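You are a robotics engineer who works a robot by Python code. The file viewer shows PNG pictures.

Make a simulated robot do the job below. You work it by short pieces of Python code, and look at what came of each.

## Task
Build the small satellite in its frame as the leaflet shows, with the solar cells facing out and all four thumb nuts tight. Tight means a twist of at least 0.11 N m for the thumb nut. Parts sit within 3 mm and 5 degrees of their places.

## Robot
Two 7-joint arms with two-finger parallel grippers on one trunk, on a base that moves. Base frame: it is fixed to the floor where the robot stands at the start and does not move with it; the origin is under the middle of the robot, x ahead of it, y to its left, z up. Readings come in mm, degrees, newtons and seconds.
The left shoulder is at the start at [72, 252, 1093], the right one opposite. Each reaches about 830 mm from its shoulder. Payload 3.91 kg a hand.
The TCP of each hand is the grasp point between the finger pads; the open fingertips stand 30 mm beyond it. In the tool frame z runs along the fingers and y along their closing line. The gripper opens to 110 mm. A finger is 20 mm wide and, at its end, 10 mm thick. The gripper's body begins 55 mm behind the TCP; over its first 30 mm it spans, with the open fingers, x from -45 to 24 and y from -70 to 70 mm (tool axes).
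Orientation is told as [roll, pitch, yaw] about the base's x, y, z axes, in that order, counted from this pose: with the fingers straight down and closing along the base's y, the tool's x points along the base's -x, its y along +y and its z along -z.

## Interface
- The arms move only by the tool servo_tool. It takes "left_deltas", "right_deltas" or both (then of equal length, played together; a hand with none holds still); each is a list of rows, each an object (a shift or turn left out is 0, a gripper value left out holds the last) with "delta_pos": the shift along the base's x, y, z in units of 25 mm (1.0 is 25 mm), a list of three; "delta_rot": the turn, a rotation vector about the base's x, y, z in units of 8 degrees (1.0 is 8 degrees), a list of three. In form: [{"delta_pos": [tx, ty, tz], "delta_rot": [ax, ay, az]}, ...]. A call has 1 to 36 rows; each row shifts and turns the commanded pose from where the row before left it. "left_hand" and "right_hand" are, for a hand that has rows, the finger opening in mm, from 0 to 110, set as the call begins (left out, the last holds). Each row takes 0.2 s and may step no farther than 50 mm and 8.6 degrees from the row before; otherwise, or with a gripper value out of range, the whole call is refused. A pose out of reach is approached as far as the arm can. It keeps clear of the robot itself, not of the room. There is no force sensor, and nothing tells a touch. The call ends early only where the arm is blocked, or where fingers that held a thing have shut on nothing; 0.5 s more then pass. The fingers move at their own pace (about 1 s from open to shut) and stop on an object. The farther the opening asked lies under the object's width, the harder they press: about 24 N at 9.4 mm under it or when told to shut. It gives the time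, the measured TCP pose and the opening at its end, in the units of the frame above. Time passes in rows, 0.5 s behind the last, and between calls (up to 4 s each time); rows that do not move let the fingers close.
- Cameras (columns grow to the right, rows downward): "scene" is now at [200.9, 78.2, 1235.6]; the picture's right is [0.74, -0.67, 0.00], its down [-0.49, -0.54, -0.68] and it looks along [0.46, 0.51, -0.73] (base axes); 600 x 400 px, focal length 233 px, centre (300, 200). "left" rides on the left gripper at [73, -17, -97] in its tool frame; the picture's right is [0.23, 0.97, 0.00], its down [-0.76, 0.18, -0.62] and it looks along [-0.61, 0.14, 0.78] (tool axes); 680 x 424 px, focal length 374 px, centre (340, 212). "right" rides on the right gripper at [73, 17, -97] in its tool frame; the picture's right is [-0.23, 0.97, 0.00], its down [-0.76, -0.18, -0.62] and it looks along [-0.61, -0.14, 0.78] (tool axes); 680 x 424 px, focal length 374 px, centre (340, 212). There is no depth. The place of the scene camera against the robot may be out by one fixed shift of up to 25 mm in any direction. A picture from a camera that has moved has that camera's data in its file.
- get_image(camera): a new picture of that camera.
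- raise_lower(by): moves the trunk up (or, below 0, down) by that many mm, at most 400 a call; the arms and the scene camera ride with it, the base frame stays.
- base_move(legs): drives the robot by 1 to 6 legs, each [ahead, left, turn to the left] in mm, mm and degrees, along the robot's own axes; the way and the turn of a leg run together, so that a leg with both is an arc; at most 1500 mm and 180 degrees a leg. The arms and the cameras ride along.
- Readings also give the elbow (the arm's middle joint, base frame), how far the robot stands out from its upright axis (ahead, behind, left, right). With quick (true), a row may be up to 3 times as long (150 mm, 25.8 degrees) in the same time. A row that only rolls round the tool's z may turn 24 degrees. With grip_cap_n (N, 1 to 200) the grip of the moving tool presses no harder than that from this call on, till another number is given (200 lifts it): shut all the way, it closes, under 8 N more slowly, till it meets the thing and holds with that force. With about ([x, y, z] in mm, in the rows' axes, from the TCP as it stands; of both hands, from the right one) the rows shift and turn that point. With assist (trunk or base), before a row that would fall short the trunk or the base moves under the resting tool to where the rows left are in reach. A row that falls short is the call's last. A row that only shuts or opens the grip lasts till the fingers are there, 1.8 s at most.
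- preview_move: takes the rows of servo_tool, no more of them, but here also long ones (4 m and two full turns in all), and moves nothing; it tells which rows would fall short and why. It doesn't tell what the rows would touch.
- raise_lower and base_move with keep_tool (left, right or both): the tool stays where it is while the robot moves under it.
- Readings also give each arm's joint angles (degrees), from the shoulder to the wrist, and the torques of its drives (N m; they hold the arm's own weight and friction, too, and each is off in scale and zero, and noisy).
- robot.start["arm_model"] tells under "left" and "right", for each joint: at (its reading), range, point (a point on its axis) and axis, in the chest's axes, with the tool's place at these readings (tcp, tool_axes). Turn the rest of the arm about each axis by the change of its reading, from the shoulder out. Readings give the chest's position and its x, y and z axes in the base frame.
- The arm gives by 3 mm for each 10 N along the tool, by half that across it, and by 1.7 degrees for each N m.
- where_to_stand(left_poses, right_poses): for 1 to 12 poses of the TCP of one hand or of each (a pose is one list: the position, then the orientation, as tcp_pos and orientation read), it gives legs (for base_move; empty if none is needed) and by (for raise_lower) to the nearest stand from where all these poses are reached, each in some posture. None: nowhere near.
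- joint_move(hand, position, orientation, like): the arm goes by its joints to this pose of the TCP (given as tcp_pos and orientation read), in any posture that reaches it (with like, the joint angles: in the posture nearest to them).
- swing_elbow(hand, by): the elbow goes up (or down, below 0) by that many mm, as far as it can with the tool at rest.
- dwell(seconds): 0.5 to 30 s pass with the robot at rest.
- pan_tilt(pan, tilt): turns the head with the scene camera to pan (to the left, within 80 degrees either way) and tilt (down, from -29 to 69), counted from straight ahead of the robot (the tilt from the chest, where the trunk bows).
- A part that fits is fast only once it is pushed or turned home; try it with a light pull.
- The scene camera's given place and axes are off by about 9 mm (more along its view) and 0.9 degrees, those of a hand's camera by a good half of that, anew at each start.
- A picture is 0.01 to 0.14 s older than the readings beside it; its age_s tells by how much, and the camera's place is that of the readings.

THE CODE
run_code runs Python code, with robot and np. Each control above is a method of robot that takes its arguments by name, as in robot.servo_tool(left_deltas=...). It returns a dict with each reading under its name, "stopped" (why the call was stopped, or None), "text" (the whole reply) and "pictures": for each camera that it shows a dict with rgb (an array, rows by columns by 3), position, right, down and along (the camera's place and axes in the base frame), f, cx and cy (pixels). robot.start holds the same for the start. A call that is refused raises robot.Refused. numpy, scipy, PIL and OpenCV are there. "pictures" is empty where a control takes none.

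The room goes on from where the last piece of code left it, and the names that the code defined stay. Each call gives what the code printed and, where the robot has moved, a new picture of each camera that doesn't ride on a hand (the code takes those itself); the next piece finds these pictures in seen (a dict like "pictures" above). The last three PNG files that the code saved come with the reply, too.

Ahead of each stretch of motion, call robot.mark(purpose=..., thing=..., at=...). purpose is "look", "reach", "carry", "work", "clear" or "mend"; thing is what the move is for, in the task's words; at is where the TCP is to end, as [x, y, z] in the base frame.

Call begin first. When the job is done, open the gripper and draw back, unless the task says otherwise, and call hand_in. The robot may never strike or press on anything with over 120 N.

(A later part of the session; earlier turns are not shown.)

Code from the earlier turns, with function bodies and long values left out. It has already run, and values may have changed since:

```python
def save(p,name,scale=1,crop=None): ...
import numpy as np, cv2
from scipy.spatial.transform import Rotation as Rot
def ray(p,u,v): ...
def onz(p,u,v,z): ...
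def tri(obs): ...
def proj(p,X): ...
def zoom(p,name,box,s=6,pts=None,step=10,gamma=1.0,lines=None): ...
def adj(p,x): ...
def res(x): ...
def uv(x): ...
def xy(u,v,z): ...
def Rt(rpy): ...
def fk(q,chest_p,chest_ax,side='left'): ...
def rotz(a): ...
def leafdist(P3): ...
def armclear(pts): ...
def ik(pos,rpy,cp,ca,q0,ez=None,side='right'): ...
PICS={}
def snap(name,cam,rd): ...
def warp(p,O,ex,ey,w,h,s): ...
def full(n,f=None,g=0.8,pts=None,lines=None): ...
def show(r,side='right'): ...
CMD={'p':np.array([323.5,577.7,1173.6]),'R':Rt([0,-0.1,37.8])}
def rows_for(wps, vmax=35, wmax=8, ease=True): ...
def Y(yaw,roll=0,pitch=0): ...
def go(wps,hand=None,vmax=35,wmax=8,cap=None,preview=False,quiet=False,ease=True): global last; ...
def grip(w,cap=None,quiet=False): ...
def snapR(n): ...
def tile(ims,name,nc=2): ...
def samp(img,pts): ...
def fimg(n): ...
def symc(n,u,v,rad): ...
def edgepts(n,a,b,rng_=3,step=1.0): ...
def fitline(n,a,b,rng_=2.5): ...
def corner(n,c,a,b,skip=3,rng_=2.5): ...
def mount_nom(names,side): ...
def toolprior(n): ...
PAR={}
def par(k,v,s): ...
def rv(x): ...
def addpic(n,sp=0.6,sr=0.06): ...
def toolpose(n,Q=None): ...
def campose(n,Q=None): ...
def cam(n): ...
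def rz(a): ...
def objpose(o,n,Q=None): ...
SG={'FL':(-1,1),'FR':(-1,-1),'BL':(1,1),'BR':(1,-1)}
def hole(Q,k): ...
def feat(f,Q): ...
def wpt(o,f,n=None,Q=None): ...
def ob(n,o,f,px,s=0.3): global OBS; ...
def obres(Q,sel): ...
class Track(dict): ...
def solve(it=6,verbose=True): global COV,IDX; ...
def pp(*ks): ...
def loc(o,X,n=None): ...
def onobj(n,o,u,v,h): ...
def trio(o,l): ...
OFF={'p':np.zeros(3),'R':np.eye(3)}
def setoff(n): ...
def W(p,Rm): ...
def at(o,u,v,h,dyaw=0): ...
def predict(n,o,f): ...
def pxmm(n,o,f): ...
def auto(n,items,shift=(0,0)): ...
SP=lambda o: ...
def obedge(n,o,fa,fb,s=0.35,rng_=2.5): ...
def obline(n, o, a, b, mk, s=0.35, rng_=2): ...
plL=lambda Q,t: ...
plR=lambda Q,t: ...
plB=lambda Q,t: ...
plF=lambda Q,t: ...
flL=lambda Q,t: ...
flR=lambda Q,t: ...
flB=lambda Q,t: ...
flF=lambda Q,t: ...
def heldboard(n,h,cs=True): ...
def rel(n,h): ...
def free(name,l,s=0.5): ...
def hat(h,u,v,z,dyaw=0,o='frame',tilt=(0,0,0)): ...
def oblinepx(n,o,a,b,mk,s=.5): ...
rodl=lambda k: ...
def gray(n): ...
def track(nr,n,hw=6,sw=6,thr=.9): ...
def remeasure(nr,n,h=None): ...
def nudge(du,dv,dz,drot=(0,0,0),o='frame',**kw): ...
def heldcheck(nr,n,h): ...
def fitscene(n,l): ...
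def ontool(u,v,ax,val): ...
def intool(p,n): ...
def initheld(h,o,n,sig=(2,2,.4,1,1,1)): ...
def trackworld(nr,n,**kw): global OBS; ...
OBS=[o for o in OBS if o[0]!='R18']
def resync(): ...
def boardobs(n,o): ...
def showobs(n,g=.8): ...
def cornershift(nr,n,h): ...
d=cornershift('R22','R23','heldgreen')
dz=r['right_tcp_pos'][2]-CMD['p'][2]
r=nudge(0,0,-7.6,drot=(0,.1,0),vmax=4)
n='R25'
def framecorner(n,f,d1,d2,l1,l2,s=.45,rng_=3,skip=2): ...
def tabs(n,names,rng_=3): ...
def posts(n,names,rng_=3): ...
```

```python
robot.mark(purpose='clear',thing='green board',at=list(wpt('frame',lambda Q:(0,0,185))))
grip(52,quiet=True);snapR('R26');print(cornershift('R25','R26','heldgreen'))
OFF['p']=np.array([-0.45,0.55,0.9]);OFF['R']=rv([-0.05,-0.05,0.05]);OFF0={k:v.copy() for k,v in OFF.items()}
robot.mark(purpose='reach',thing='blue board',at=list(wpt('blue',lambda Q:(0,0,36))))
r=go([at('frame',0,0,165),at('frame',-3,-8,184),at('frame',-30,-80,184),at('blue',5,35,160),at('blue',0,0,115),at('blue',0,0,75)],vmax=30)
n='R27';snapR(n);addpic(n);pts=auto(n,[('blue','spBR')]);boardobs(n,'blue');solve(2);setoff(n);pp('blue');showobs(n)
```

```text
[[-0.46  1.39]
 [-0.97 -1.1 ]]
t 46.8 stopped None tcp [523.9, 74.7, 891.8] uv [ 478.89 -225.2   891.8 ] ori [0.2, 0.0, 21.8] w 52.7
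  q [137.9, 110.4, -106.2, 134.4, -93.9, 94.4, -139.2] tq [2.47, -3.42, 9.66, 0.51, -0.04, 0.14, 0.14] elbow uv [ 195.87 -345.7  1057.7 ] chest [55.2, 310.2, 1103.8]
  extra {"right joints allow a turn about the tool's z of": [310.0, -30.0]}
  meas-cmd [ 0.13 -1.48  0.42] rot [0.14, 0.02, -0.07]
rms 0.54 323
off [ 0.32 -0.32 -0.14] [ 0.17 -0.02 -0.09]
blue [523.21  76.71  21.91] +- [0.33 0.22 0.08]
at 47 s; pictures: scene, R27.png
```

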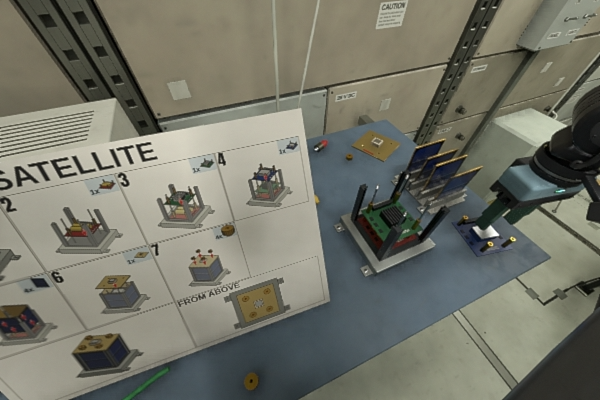

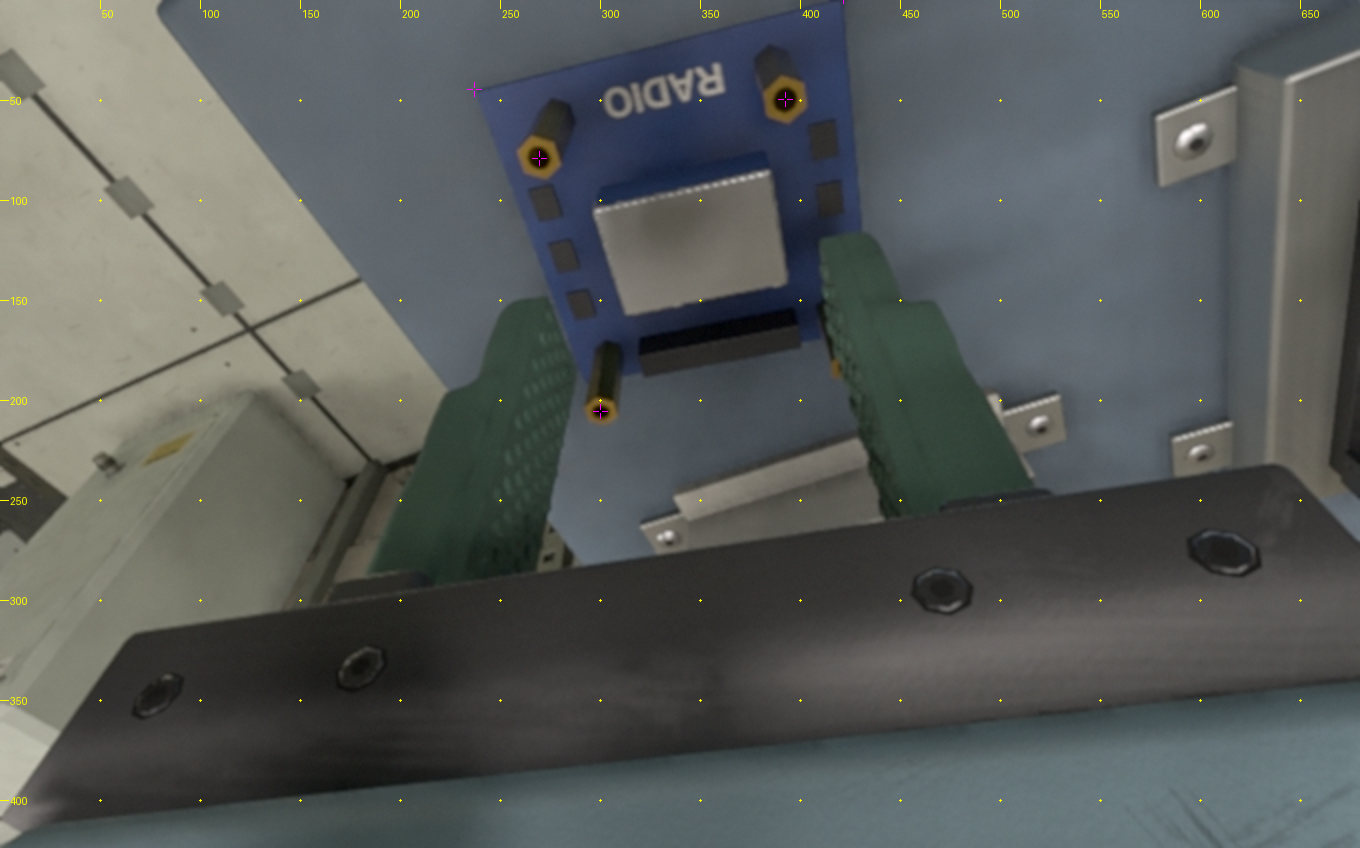

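```python
tabs('R27',['FRf','FRb']);solve(2,False)
OFF['p']=np.array([0.1,0,0.2]);OFF['R']=rv([0.03,-0.04,0])
r=go([at('blue',0,0,36)],vmax=20)
n='R28';snapR(n);addpic(n);boardobs(n,'blue');setoff(n);print(loc('blue',toolpose(n)[0]))
r=grip(28,cap=18)
assert 37<r['right_width']<42
initheld('heldblue','blue',n,(1,1,.3,.5,.5,.5))
OFF.update({k:v.copy() for k,v in OFF0.items()})
robot.mark(purpose='carry',thing='blue board',at=list(wpt('frame',lambda Q:(0,0,120))))
r=go([at('blue',0,0,120),at('blue',5,30,165),at('frame',-35,-100,190),at('frame',-5,-15,192),hat('heldblue',0,0,150),hat('heldblue',0,0,138)],vmax=24)
assert r['stopped'] is None
n='R29';snapR(n);addpic(n)
print(trackworld('R22',n));OBS=[o for o in OBS if not(o[0]==n and o[1]=='blue')];pts=heldboard(n,'heldblue');solve(3);pp('heldblue');setoff(n);rel(n,'heldblue');showobs(n)
```

```text
t 47.8 stopped None tcp [523.7, 75.6, 853.1] uv [ 479.22 -224.34  853.1 ] ori [0.2, -0.1, 21.8] w 52.7
  q [133.8, 109.9, -111.2, 133.6, -99.0, 87.0, -139.2] tq [2.07, -2.72, 9.28, 0.91, -0.11, 0.03, 0.06] elbow uv [ 197.   -349.43 1064.2 ] chest [55.3, 310.2, 1103.8]
  extra {"right joints allow a turn about the tool's z of": [310.0, -30.0]}
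  meas-cmd [ 0.66 -1.15 -0.03] rot [0.25, -0.06, -0.12]
off [ 1.03 -0.7  -0.2 ] [ 0.27 -0.04 -0.18]
[ 0.65 -1.06 35.6 ]
t 48.6 stopped None tcp [523.6, 75.6, 853.1] uv [ 479.13 -224.28  853.1 ] ori [0.2, -0.1, 21.8] w 38.9
  q [133.8, 110.0, -111.2, 133.6, -99.1, 87.0, -139.2] tq [2.16, -2.59, 9.28, 1.01, -0.12, 0.01, 0.05] elbow uv [ 194.21 -350.95 1063.6 ] chest [55.2, 310.3, 1103.8]
  extra {"right joints allow a turn about the tool's z of": [310.0, -30.0]}
  meas-cmd [ 0.56 -1.15 -0.03] rot [0.25, -0.06, -0.12]
heldblue [ -0.71   0.92 -35.6   -0.22   0.09   0.18]
t 52.1 stopped None tcp [489.3, 271.8, 989.3] uv [558.18 -41.46 989.3 ] ori [0.2, 0.0, 32.9] w 38.9
  q [139.8, 69.8, -94.1, 131.8, -75.1, 96.0, -112.6] tq [10.05, -2.78, 9.66, -2.47, -0.03, 0.15, 0.05] elbow uv [ 410.38 -310.01 1137.1 ] chest [55.3, 310.2, 1103.5]
  extra {"right joints allow a turn about the tool's z of": [280.0, -60.0]}
  meas-cmd [ 0.44  0.14 -0.74] rot [-0.12, 0.02, 0.2]
10
rms 0.55 343
  out ('R14', 'frame', <function obline.<locals>.<lambda> at 0x7f720f1b93a0>) [-1.09  0.  ]
heldblue [ -0.69  -0.19 -35.65  -0.29   0.17  -0.02] +- [0.23 0.13 0.24 0.17 0.21 0.11]
off [-0.15 -0.22 -0.04] [-0.16  0.06  0.21]
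held in frame [ -0.23  -1.94 136.98] [-0.1   0.23 -0.03]
at 52 s; pictures: scene, R29.png
```

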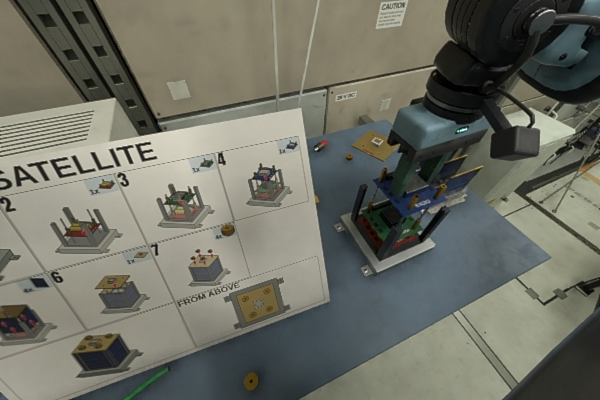

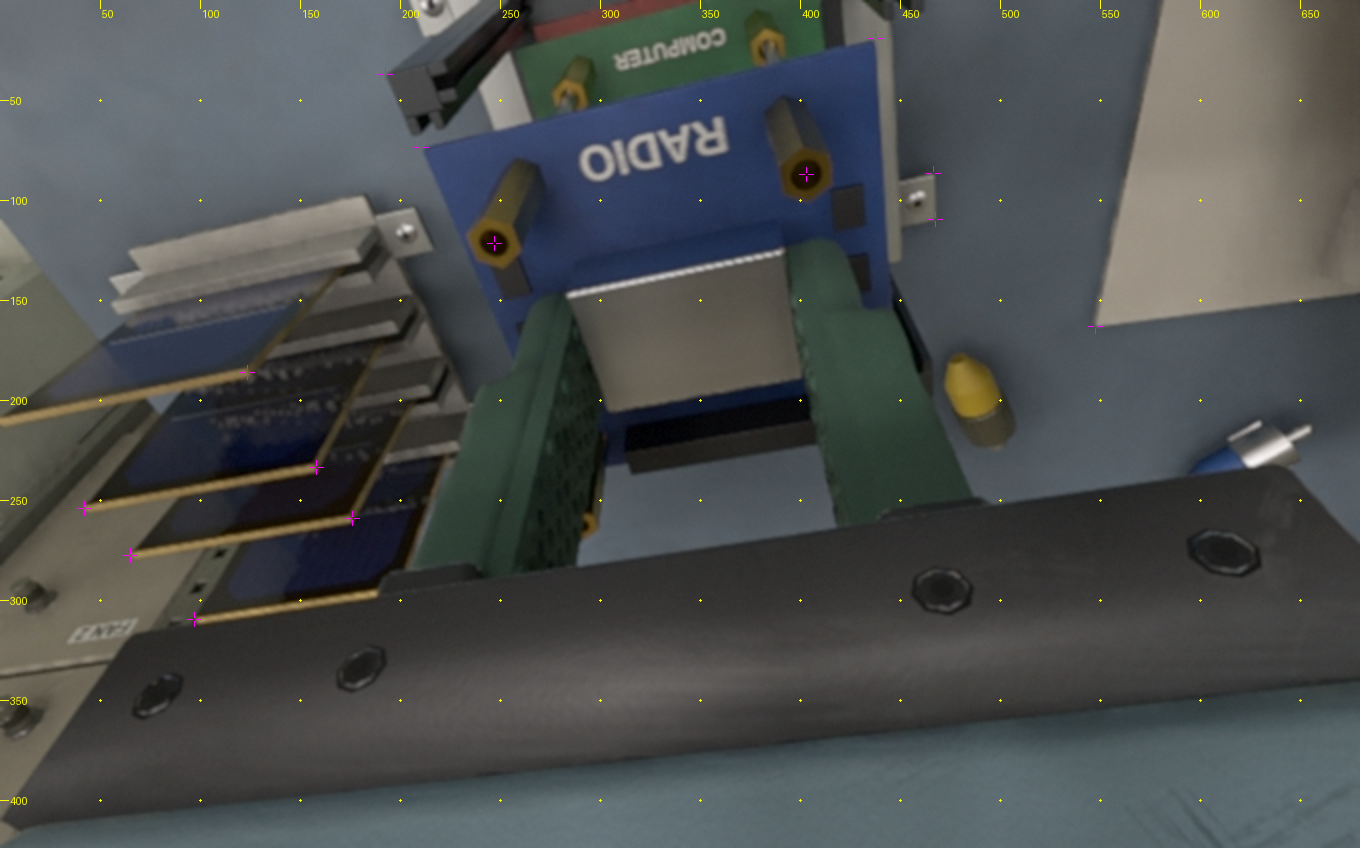

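```python
def relv(n,h,o='frame'):
    t,Rm=objpose(h,n);tf,Rf=objpose(o,n);return Rf.T@(t-tf),np.degrees(Rot.from_matrix(Rf.T@Rm).as_rotvec())
r=nudge(0.2,1.7,-2)
remeasure('R29','R30','heldblue');e,w=relv('R30','heldblue')
if np.hypot(e[0],e[1])<0.9:
    r=nudge(-.6*e[0],-.6*e[1],-9.5,vmax=3)
    snapR('R31');d=cornershift('R29','R31','heldblue');print(d)
    if np.abs(d).max()<1.5 and r['right_tcp_pos'][2]-CMD['p'][2]<2.5:
        r=nudge(0,0,84.3-(e[2]-9.5),vmax=9)
        n='R32';snapR(n);addpic(n);print(cornershift('R29',n,'heldblue'))
        for rg in(4,2):
            tabs(n,['BLf','BLb'],rg);posts(n,['FR'],rg);solve(3,False)
        setoff(n);rel(n,'heldblue');showobs(n)
```

```text
t 52.5 stopped None tcp [488.2, 273.2, 987.6] uv [558.03 -39.69 987.6 ] ori [0.2, 0.0, 32.9] w 38.9
  q [139.5, 69.4, -94.2, 131.8, -75.5, 95.7, -112.3] tq [10.0, -2.94, 9.28, -2.59, -0.06, 0.04, 0.09] elbow uv [ 411.88 -309.92 1139.8 ] chest [55.4, 310.4, 1103.4]
  extra {"right joints allow a turn about the tool's z of": [280.0, -60.0]}
  meas-cmd [ 0.1   0.   -0.44] rot [-0.12, 0.02, 0.2]
rms 0.56 357
  out ('R14', 'frame', <function obline.<locals>.<lambda> at 0x7f720f1b93a0>) [-1.09  0.  ]
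tracked 14
off [ 0.33  0.38 -0.06] [-0.19  0.04  0.26]
held in frame [  0.72  -0.14 134.85] [-0.29  0.25 -0.03]
t 53.8 stopped None tcp [487.9, 275.1, 979.3] uv [558.83 -37.94 979.3 ] ori [0.2, 0.1, 32.9] w 38.9
  q [138.4, 69.7, -94.7, 132.4, -76.7, 94.8, -112.1] tq [9.85, -2.41, 9.27, -2.09, -0.09, 0.04, 0.07] elbow uv [ 417.82 -306.88 1135.  ] chest [55.3, 310.3, 1103.5]
  extra {"right joints allow a turn about the tool's z of": [280.0, -60.0]}
  meas-cmd [0.21 2.07 0.76] rot [-0.17, 0.1, 0.2]
[[-0.02  0.  ]
 [ 0.01 -0.38]]
t 55.4 stopped None tcp [488.5, 273.8, 937.8] uv [558.61 -39.35 937.8 ] ori [0.2, 0.0, 32.9] w 38.9
  q [136.4, 70.3, -100.4, 133.9, -82.6, 89.6, -112.1] tq [9.67, -2.86, 9.48, -1.33, -0.09, 0.07, 0.11] elbow uv [ 413.95 -313.67 1127.6 ] chest [55.7, 311.3, 1101.8]
  extra {"right joints allow a turn about the tool's z of": [280.0, -60.0]}
  meas-cmd [0.81 0.77 0.31] rot [-0.12, 0.02, 0.2]
[[ 0.26  0.35]
 [-0.11  0.25]]
off [0.6  0.59 0.24] [-0.17  0.09  0.25]
held in frame [ 0.57 -0.01 84.58] [-0.25  0.29 -0.03]
at 55 s; pictures: scene, R32.png
```

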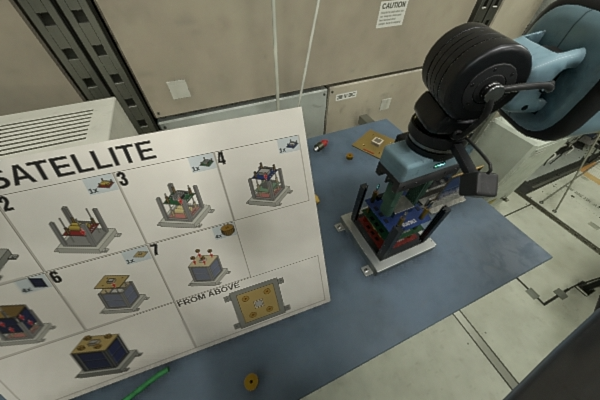

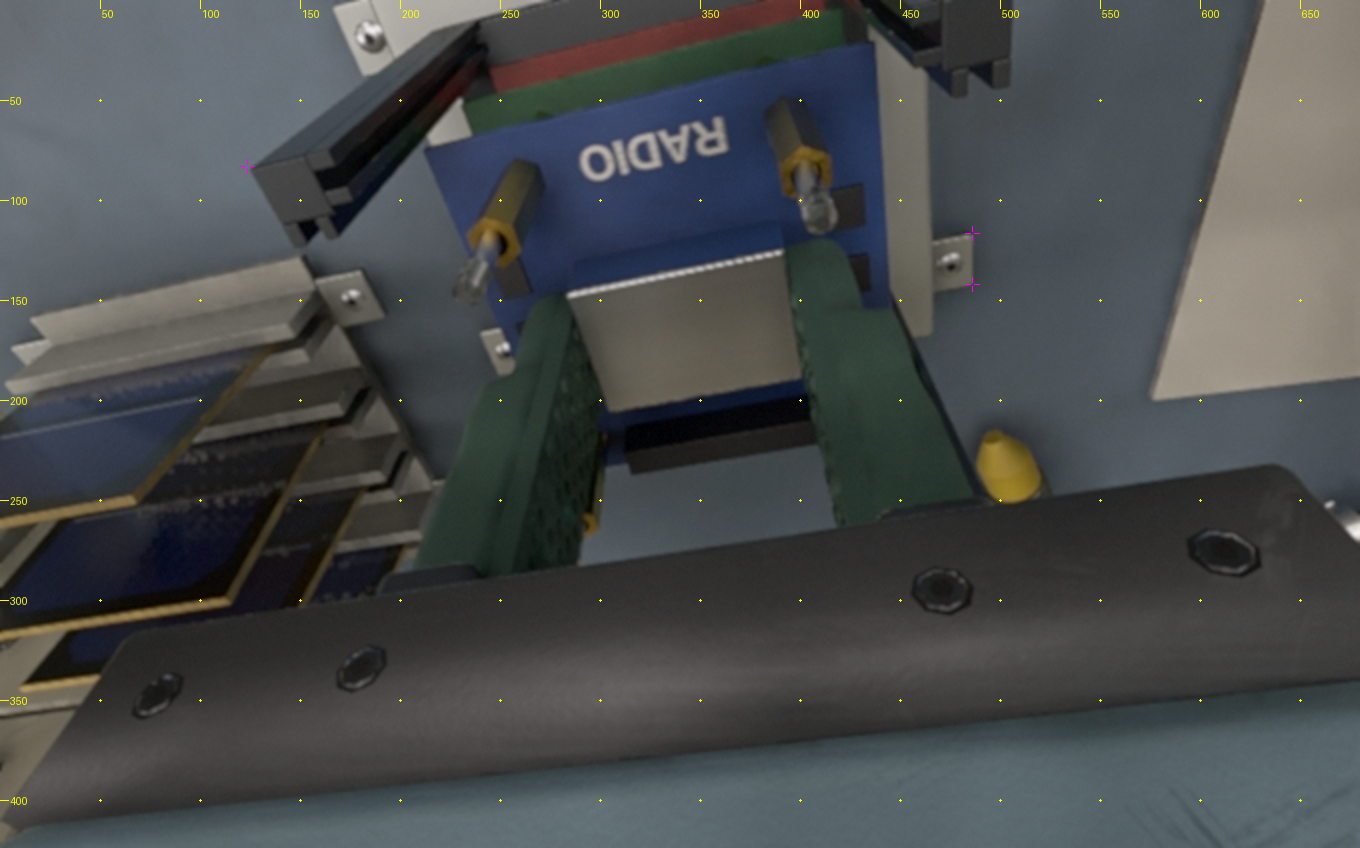

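```python
free('p4L',[('R1',(354.3,221)),('R22',(199,291.7))]);solve(3,False)
for i in '1234':
    a,b=PAR['p%sL'%i],PAR['p%sR'%i];print(i,loc('frame',a),loc('frame',b),np.linalg.norm(a-b),np.degrees(np.arctan2(*(a-b)[1::-1]))-90)
for x in(41.5,33.5,29.5): print(x,predict('R32','tool',lambda Q:(x,1,110)),predict('R32','tool',lambda Q:(x+8.5,0,113)))
cs=np.array([(PAR['p%sL'%i]+PAR['p%sR'%i])/2 for i in '1234']);ry=np.mean([np.degrees(np.arctan2(*(PAR['p%sL'%i]-PAR['p%sR'%i])[1::-1]))-90 for i in '123'])
par('rack',[*cs.mean(0)[:2],ry],1e-3);print([loc('rack',c) for c in cs])
robot.mark(purpose='clear',thing='blue board',at=list(wpt('frame',lambda Q:(0,0,185))))
grip(52,quiet=True);snapR('R33');print(cornershift('R32','R33','heldblue'))
OFF['p']=np.array([0.3,0.3,0.1]);OFF['R']=np.eye(3);OFF0={k:v.copy() for k,v in OFF.items()}
robot.mark(purpose='reach',thing='first solar panel',at=list(wpt('rack',lambda Q:(-45,8,115))))
r=go([at('frame',0.6,0,170),at('frame',0,-10,186,-5),at('rack',-45,30,186,-80),at('rack',-45,8,170,-90),at('rack',-45,8,150,-90)],vmax=30)
n='R34';snapR(n);addpic(n);full(n,pts=[predict(n,'world','p%s%s'%(i,s)) for i in '1234' for s in 'LR'])
```

```text
1 [  15.82 -131.86  100.09] [  15.99 -216.45   99.16] 84.59653000473996 33.036369159633054
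2 [  53.53 -132.83   98.54] [  53.09 -216.75   98.51] 83.92111341741308 32.62127429920672
3 [  76.11 -132.22   99.28] [  76.41 -217.05   98.51] 84.83249270973842 33.12186693173996
4 [ 114.26 -133.97   96.84] [ 112.9  -217.05   98.62] 83.10602556517354 31.98580429915185
41.5 [329.02   4.33] [323.12 -15.24]
33.5 [332.74  21.5 ] [327.04   2.66]
29.5 [334.53  29.76] [328.93  11.27]
[array([-48.86,   0.62,  99.62]), array([-11.45,  -0.02,  98.52]), array([11.5 ,  0.14, 98.89]), array([48.82, -0.74, 97.73])]
[[-0.09 -1.53]
 [-1.39 -1.88]]
t 59.4 stopped None tcp [595.0, 144.1, 967.9] uv [ 576.42 -206.23  967.9 ] ori [0.1, 0.0, -57.5] w 52.3
  q [135.1, 90.1, -92.7, 119.0, -84.2, 100.5, -55.4] tq [7.47, -3.08, 10.4, -1.18, -0.08, 0.08, 0.03] elbow uv [ 306.68 -351.49 1097.  ] chest [55.6, 311.3, 1101.8]
  extra {"right joints allow a turn about the tool's z of": [220.0, -110.0]}
  meas-cmd [0.79 0.88 0.55] rot [0.05, -0.08, -0.43]
at 59 s; pictures: scene, R34.png
```

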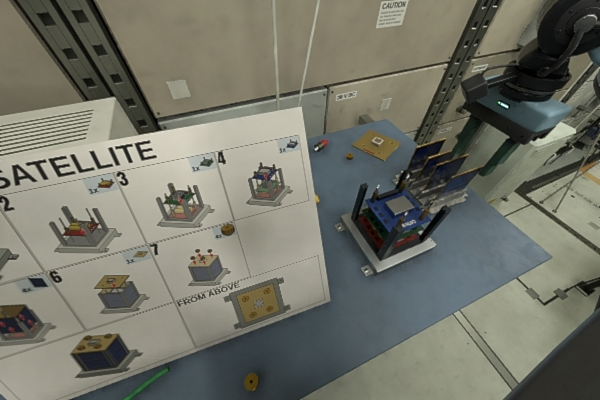

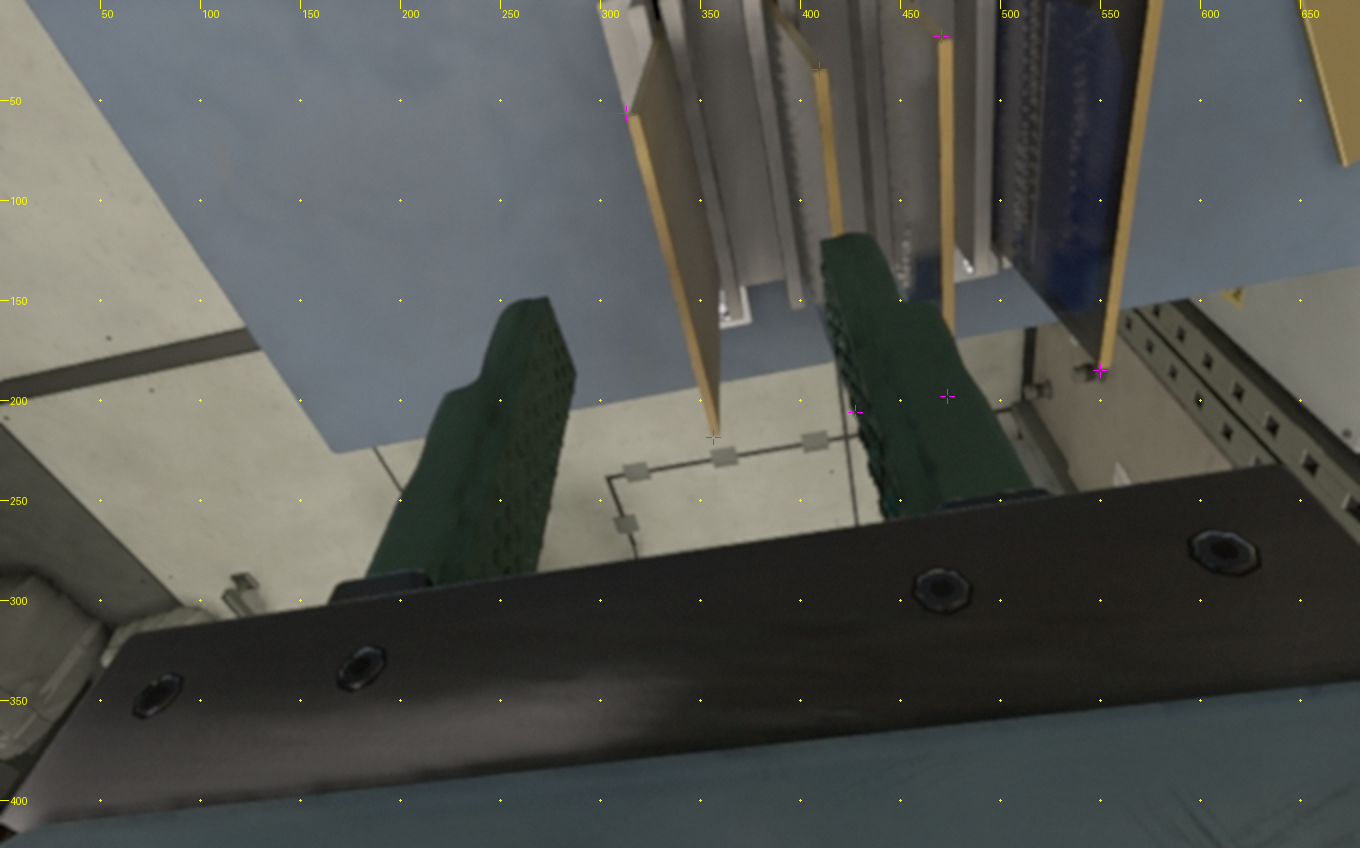

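```python
n='R34'
tile([zoom(PICS[n],None,b,10,gamma=.6,step=5) for b in[(295,10,355,70),(330,180,390,240),(385,5,445,65),(445,0,505,60),(520,150,580,210),(620,40,680,100)]],'a.png',3)
```

```text
at 59 s; pictures: a.png
```

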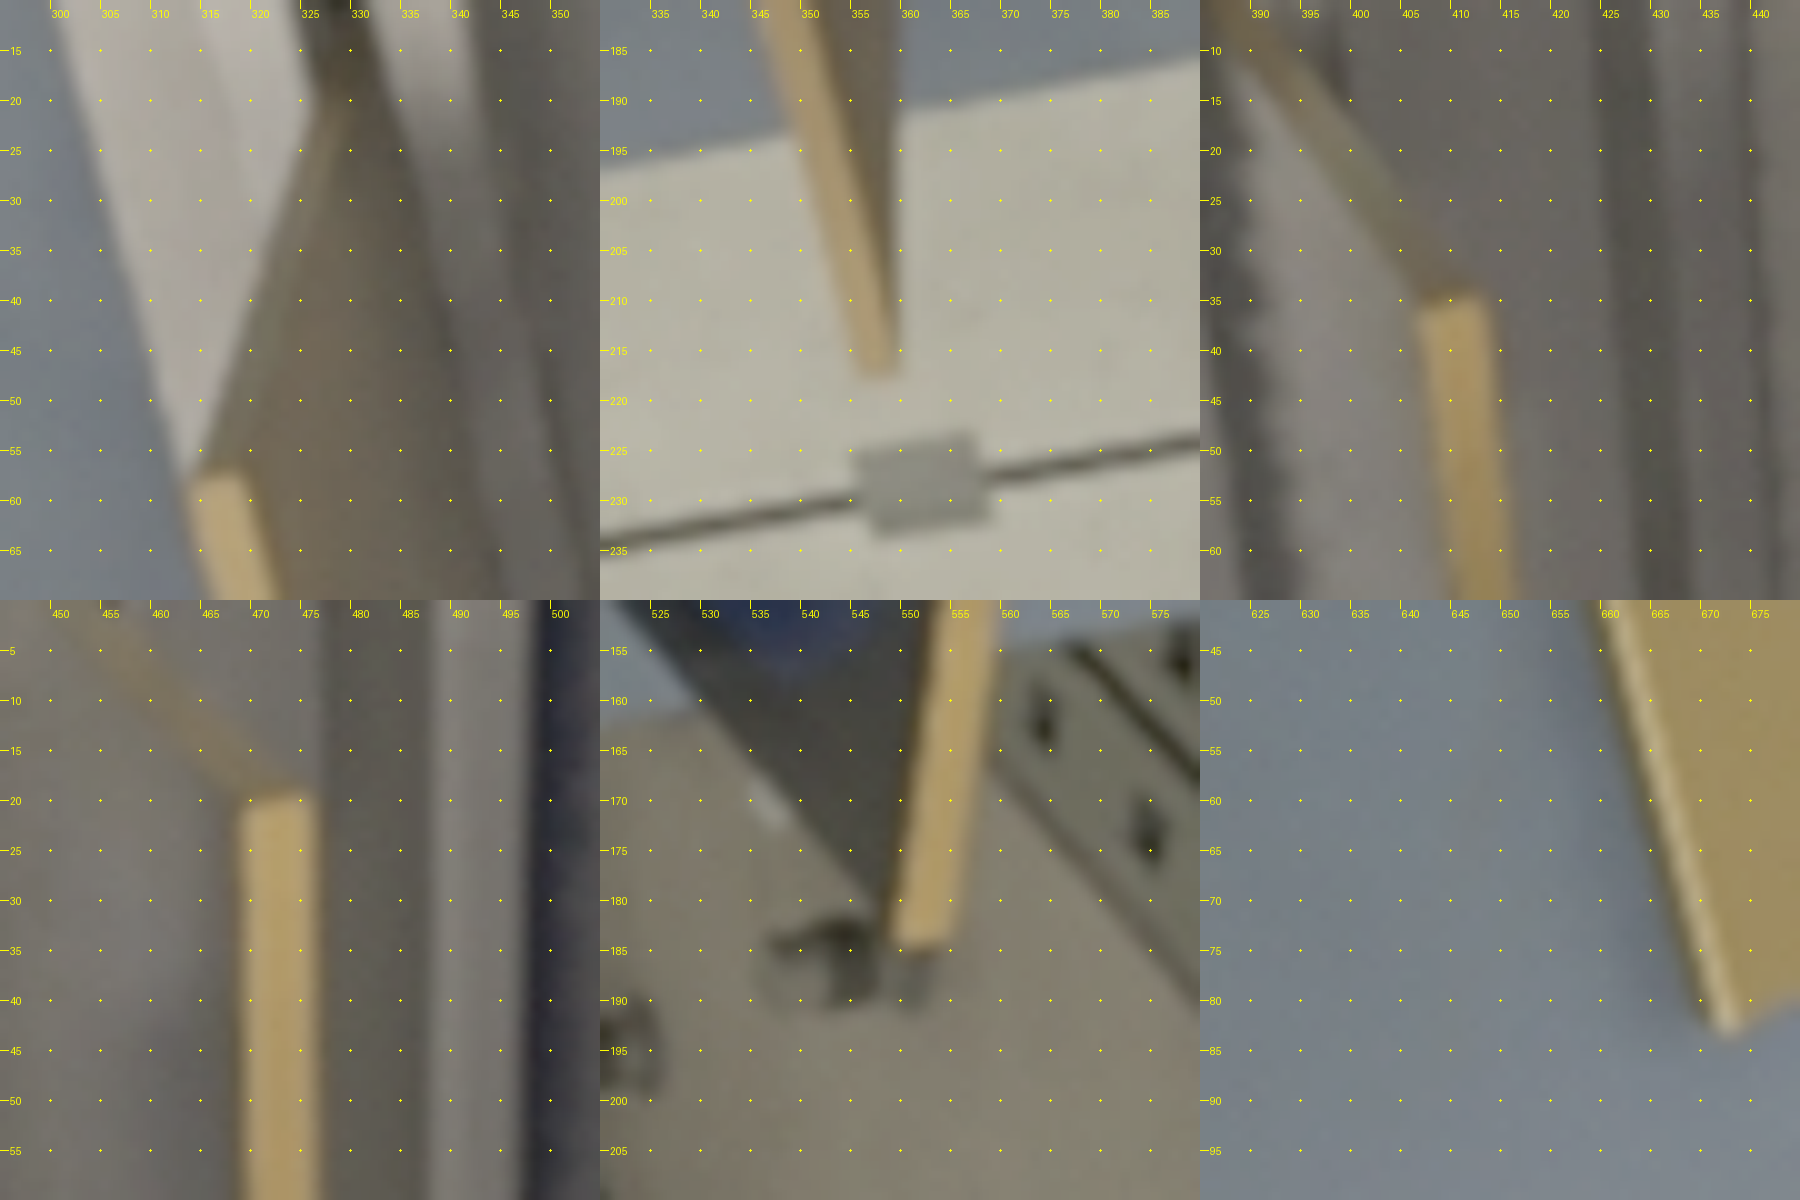

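```python
n='R34'
for k,px in dict(p1L=(316.7,57.6),p1R=(357.8,217.7),p2L=(410,35.3),p3L=(472.5,19.9),p4R=(552,184.4)).items(): ob(n,'world',k,px,.4)
solve(4);pp('Mright','zt','TR34');setoff(n)
for i in '1234':
    a,b=PAR['p%sL'%i],PAR['p%sR'%i];print(i,loc('rack',a),loc('rack',b),np.linalg.norm(a-b))
OFF['R']=rv([0.03,-0.03,-0.25])
r=go([at('rack',-46,8,140,-90),at('rack',-46,8,114,-90)],hand=16,vmax=7)
n='R35';snapR(n);addpic(n)
zoom(PICS[n],'a.png',(270,0,510,290),4,gamma=.6,pts=[predict(n,'world','p%s%s'%(i,s)) for i in '1234' for s in 'LR'])
```

```text
rms 0.58 367
  out ('R14', 'frame', <function obline.<locals>.<lambda> at 0x7f720f1b93a0>) [-1.14  0.  ]
  out ('R30', 'world', 'p1L') [ 1.63 -0.11]
Mright [ 0.15 -1.66 -4.94  0.33  0.49 -0.4 ] +- [0.22 0.12 0.34 0.03 0.04 0.04]
zt [817.37] +- [0.29]
TR34 [-0.66  0.17  0.7  -0.01  0.   -0.03] +- [0.35 0.3  0.39 0.06 0.06 0.06]
off [0.15 1.65 1.61] [ 0.01 -0.11 -0.37]
1 [-48.43  42.28  99.28] [-48.76 -41.47  99.04] 83.75058693241925
2 [-11.41  42.1   98.81] [-11.55 -42.05  98.42] 84.15275867390044
3 [11.81 42.1  98.75] [ 11.78 -42.35  98.4 ] 84.45036919974154
4 [49.66 40.73 96.71] [ 49.03 -42.94  97.94] 83.68446926470642
t 61.2 stopped None tcp [592.3, 141.1, 930.4] uv [ 572.52 -207.25  930.4 ] ori [0.0, -0.1, -56.9] w 16.3
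  q [130.7, 91.4, -95.1, 120.4, -87.6, 94.8, -56.2] tq [6.9, -2.21, 10.38, -0.45, -0.12, 0.03, 0.09] elbow uv [ 300.26 -349.78 1094.  ] chest [55.6, 311.3, 1101.8]
  extra {"right joints allow a turn about the tool's z of": [220.0, -110.0]}
  meas-cmd [-1.22 -0.22  0.64] rot [-0.05, -0.08, -0.08]
at 61 s; pictures: scene, a.png
```

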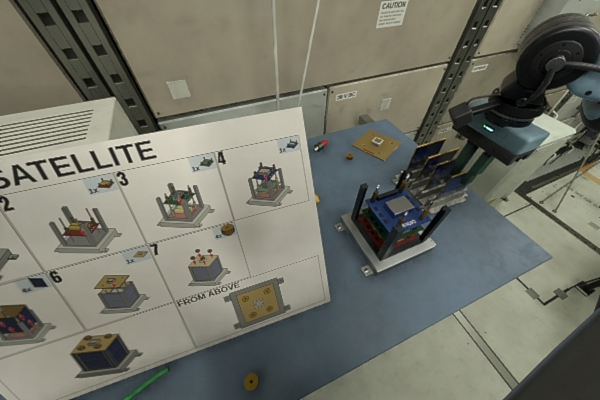

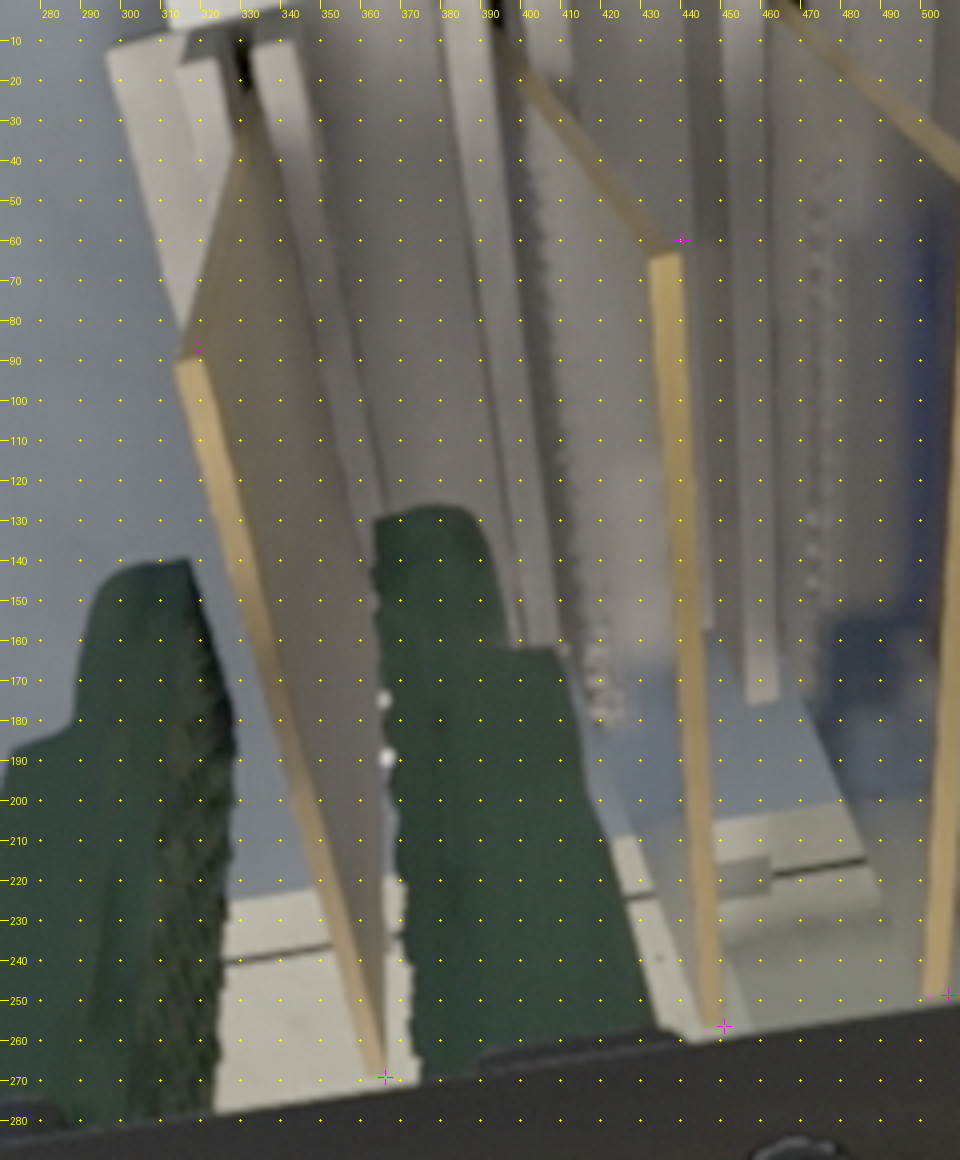

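```python
n='R35'
for k,px in dict(p1L=(317,90.1),p1R=(364,269),p2L=(436,63.8),p2R=(448.3,257),p3R=(503.5,248.7)).items(): ob(n,'world',k,px,.5)
ob(n,'tool',('fing',1,-1,16.3),(317.3,139),.4);ob(n,'tool',('fing',1,1,16.3),(362.8,129.8),.4)
solve(3);setoff(n);print(loc('rack',toolpose(n)[0]));pp('TR35')
for i in '12':
    a,b=PAR['p%sL'%i],PAR['p%sR'%i];print(i,loc('rack',a),loc('rack',b),np.linalg.norm(a-b))
r=grip(0,cap=20)
n='R36';snapR(n);addpic(n);zoom(PICS[n],'a.png',(270,0,510,290),4,gamma=.6)
```

```text
rms 0.59 374
  out ('R14', 'frame', <function obline.<locals>.<lambda> at 0x7f720f1b93a0>) [-1.11  0.  ]
  out ('R30', 'world', 'p1L') [ 1.55 -0.1 ]
off [-0.93  1.4   1.2 ] [-0.07 -0.12 -0.08]
[-47.04   8.37 113.44]
TR35 [ 0.23  0.95  0.88 -0.01 -0.02 -0.02] +- [0.28 0.27 0.33 0.06 0.06 0.06]
1 [-48.83  42.3   99.47] [-49.15 -41.46  99.03] 83.76517019242496
2 [-11.85  42.15  99.02] [-11.85 -42.14  98.48] 84.29925203723319
t 62.2 stopped None tcp [592.6, 141.3, 930.3] uv [ 572.88 -207.25  930.3 ] ori [0.1, -0.1, -56.9] w 1.5
  q [130.7, 91.4, -95.0, 120.4, -87.7, 94.7, -56.2] tq [6.99, -1.93, 10.1, -0.35, 0.05, 0.22, 0.08] elbow uv [ 300.26 -349.78 1094.  ] chest [55.7, 311.3, 1101.8]
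  extra {"right joints allow a turn about the tool's z of": [220.0, -110.0]}
  meas-cmd [-0.92 -0.02  0.54] rot [0.0, -0.17, -0.08]
at 62 s; pictures: scene, a.png
```

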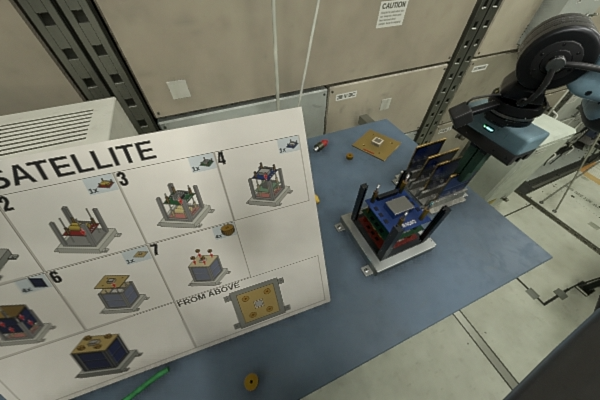

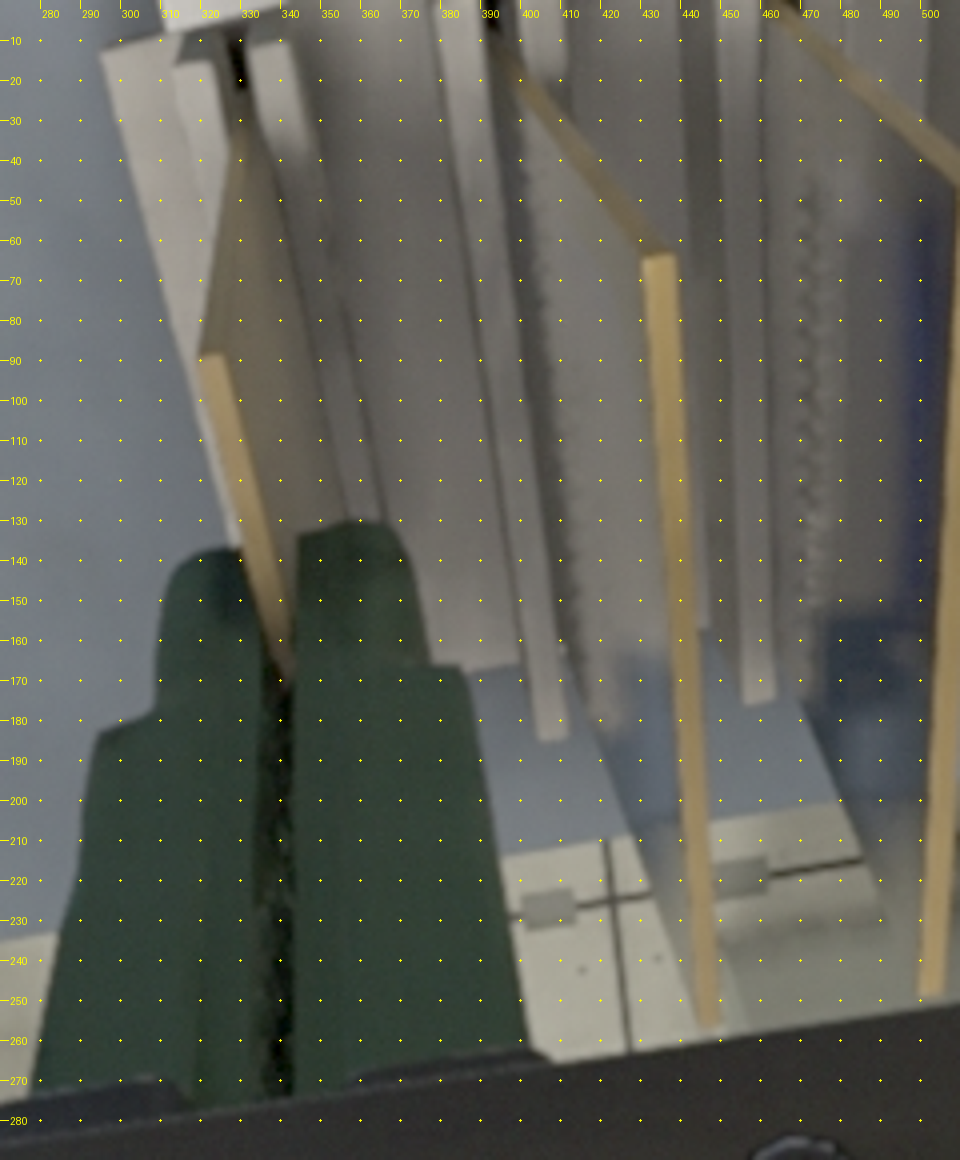

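```python
robot.mark(purpose='carry',thing='first solar panel',at=list(wpt('frame',lambda Q:(-46.7,8,135))))
w1=[at('rack',-45.7,8.4,125,-90),at('rack',-45.7,8.4,150,-90),at('rack',-50,10,225,-90)]
OFF['p']=np.array([0,0.8,0.7]);OFF['R']=rv([0,-0.05,-0.1])
wp=w1+[at('frame',-10,-125,250,-90),at('frame',-46.7,-40,250,-90),at('frame',-46.7,8,245,-90),at('frame',-46.7,8,234,-90)]
print(go(wp,vmax=22,preview=True))
r=go(wp,vmax=22)
n='R37';snapR(n);addpic(n);full(n,g=.6,pts=[predict(n,'frame',f+k) for k in SG for f in('post','tip')]);zoom(PICS[n],'a.png',(290,0,400,100),10,gamma=.5,step=5)
```

```text
every row is in reach
t 65.8 stopped None tcp [442.5, 253.6, 1051.8] uv [ 509.08  -30.98 1051.8 ] ori [-0.2, 0.0, -57.1] w 1.5
  q [144.6, 69.2, -83.2, 136.0, -62.0, 103.6, -14.5] tq [9.02, -3.08, 8.2, -3.95, -0.09, 0.0, 0.03] elbow uv [ 408.56 -312.05 1155.  ] chest [55.8, 311.0, 1101.8]
  extra {"right joints allow a turn about the tool's z of": [190.0, -160.0]}
  meas-cmd [-0.87  0.43  0.99] rot [-0.11, 0.12, -0.12]
at 66 s; pictures: scene, R37.png, a.png
```

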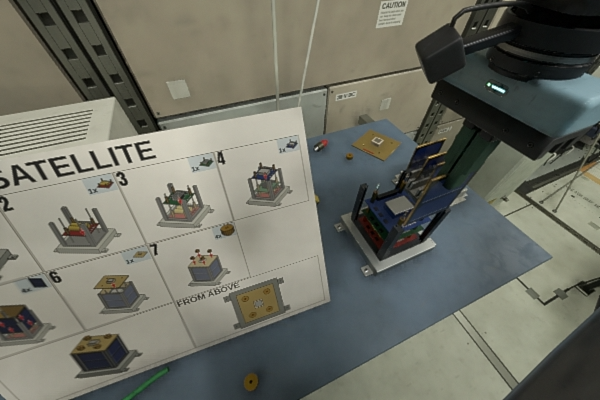

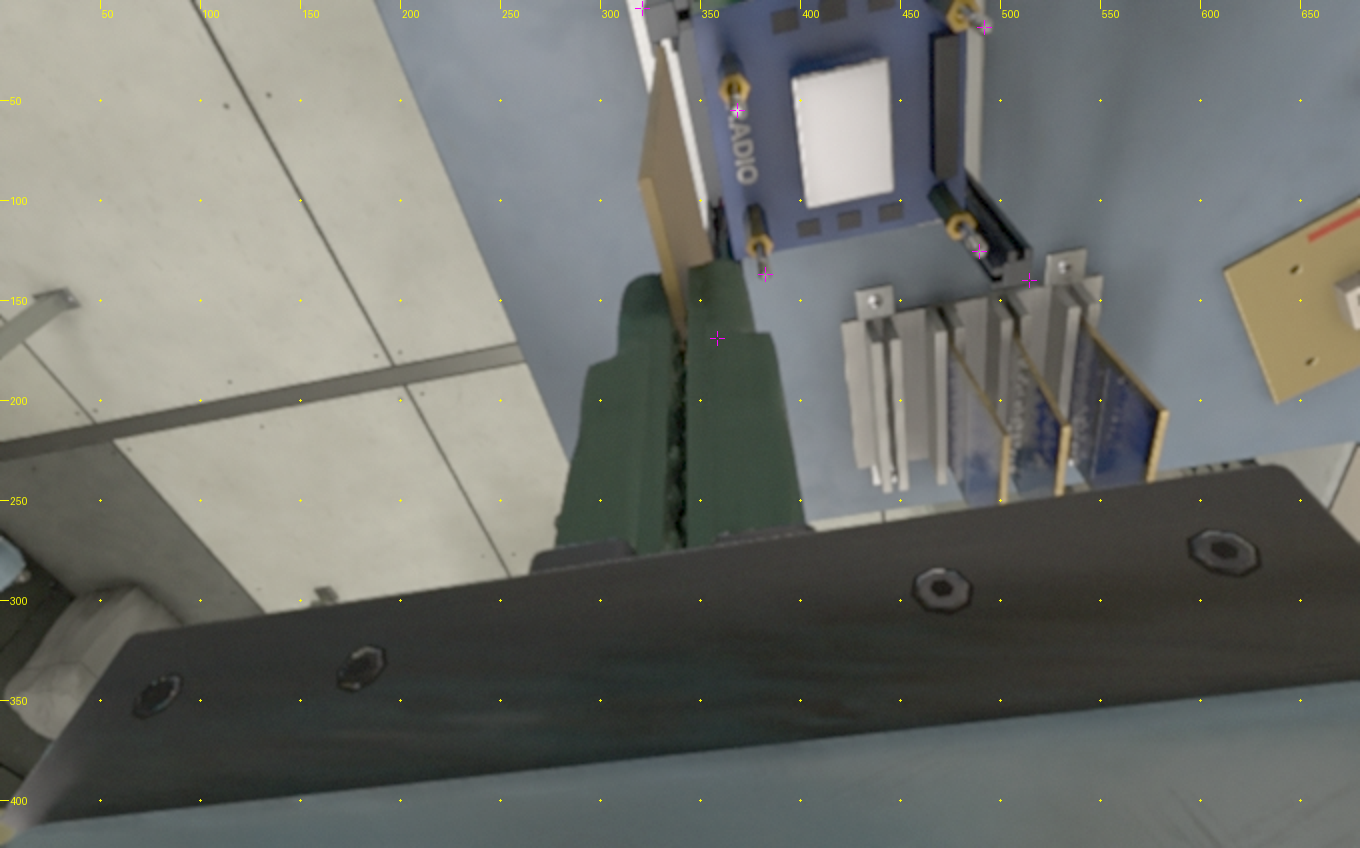

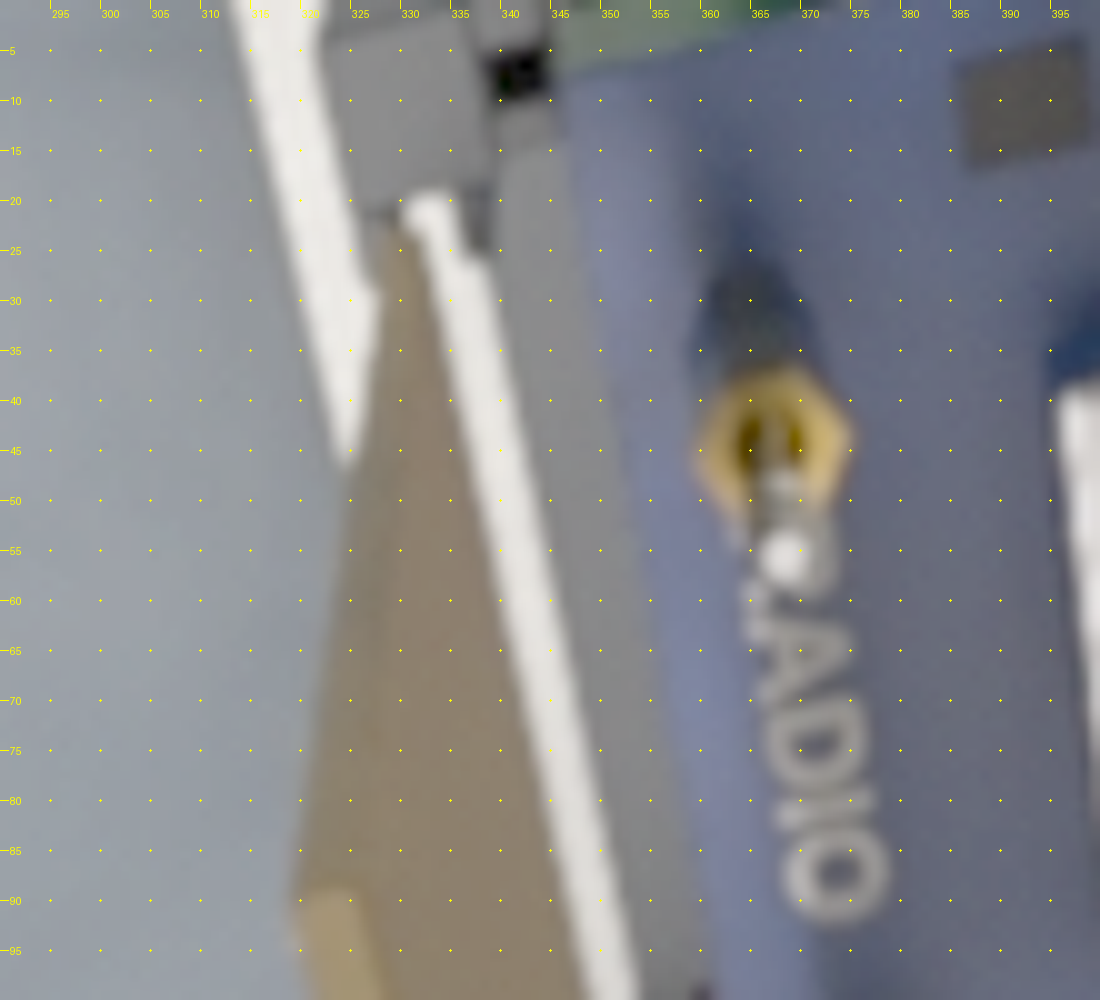

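```python
n='R37'
def postlines(n,k):
    a,b=SG[k];h=PAR['posth'][0];w=PAR['pw'][0]
    pl=[(w,w),(w,38.5),(48.15,38.5),(48.15,42),(45.2,42),(45.2,38.5),(43.2,38.5),(43.2,42),(42,42),(42,43.2),(38.5,43.2),(38.5,45.2),(42,45.2),(42,48.15),(38.5,48.15),(38.5,w),(w,w)]
    return [tuple(predict(n,'frame',lambda Q:(a*u,b*v,h))) for u,v in pl]
zoom(PICS[n],'a.png',(360,0,560,170),7,gamma=.6,lines=[postlines(n,'BR')])
zoom(PICS[n],'b.png',(310,0,360,50),16,gamma=.7,step=5,lines=[postlines(n,'FL')])
```

```text
at 66 s; pictures: a.png, b.png
```

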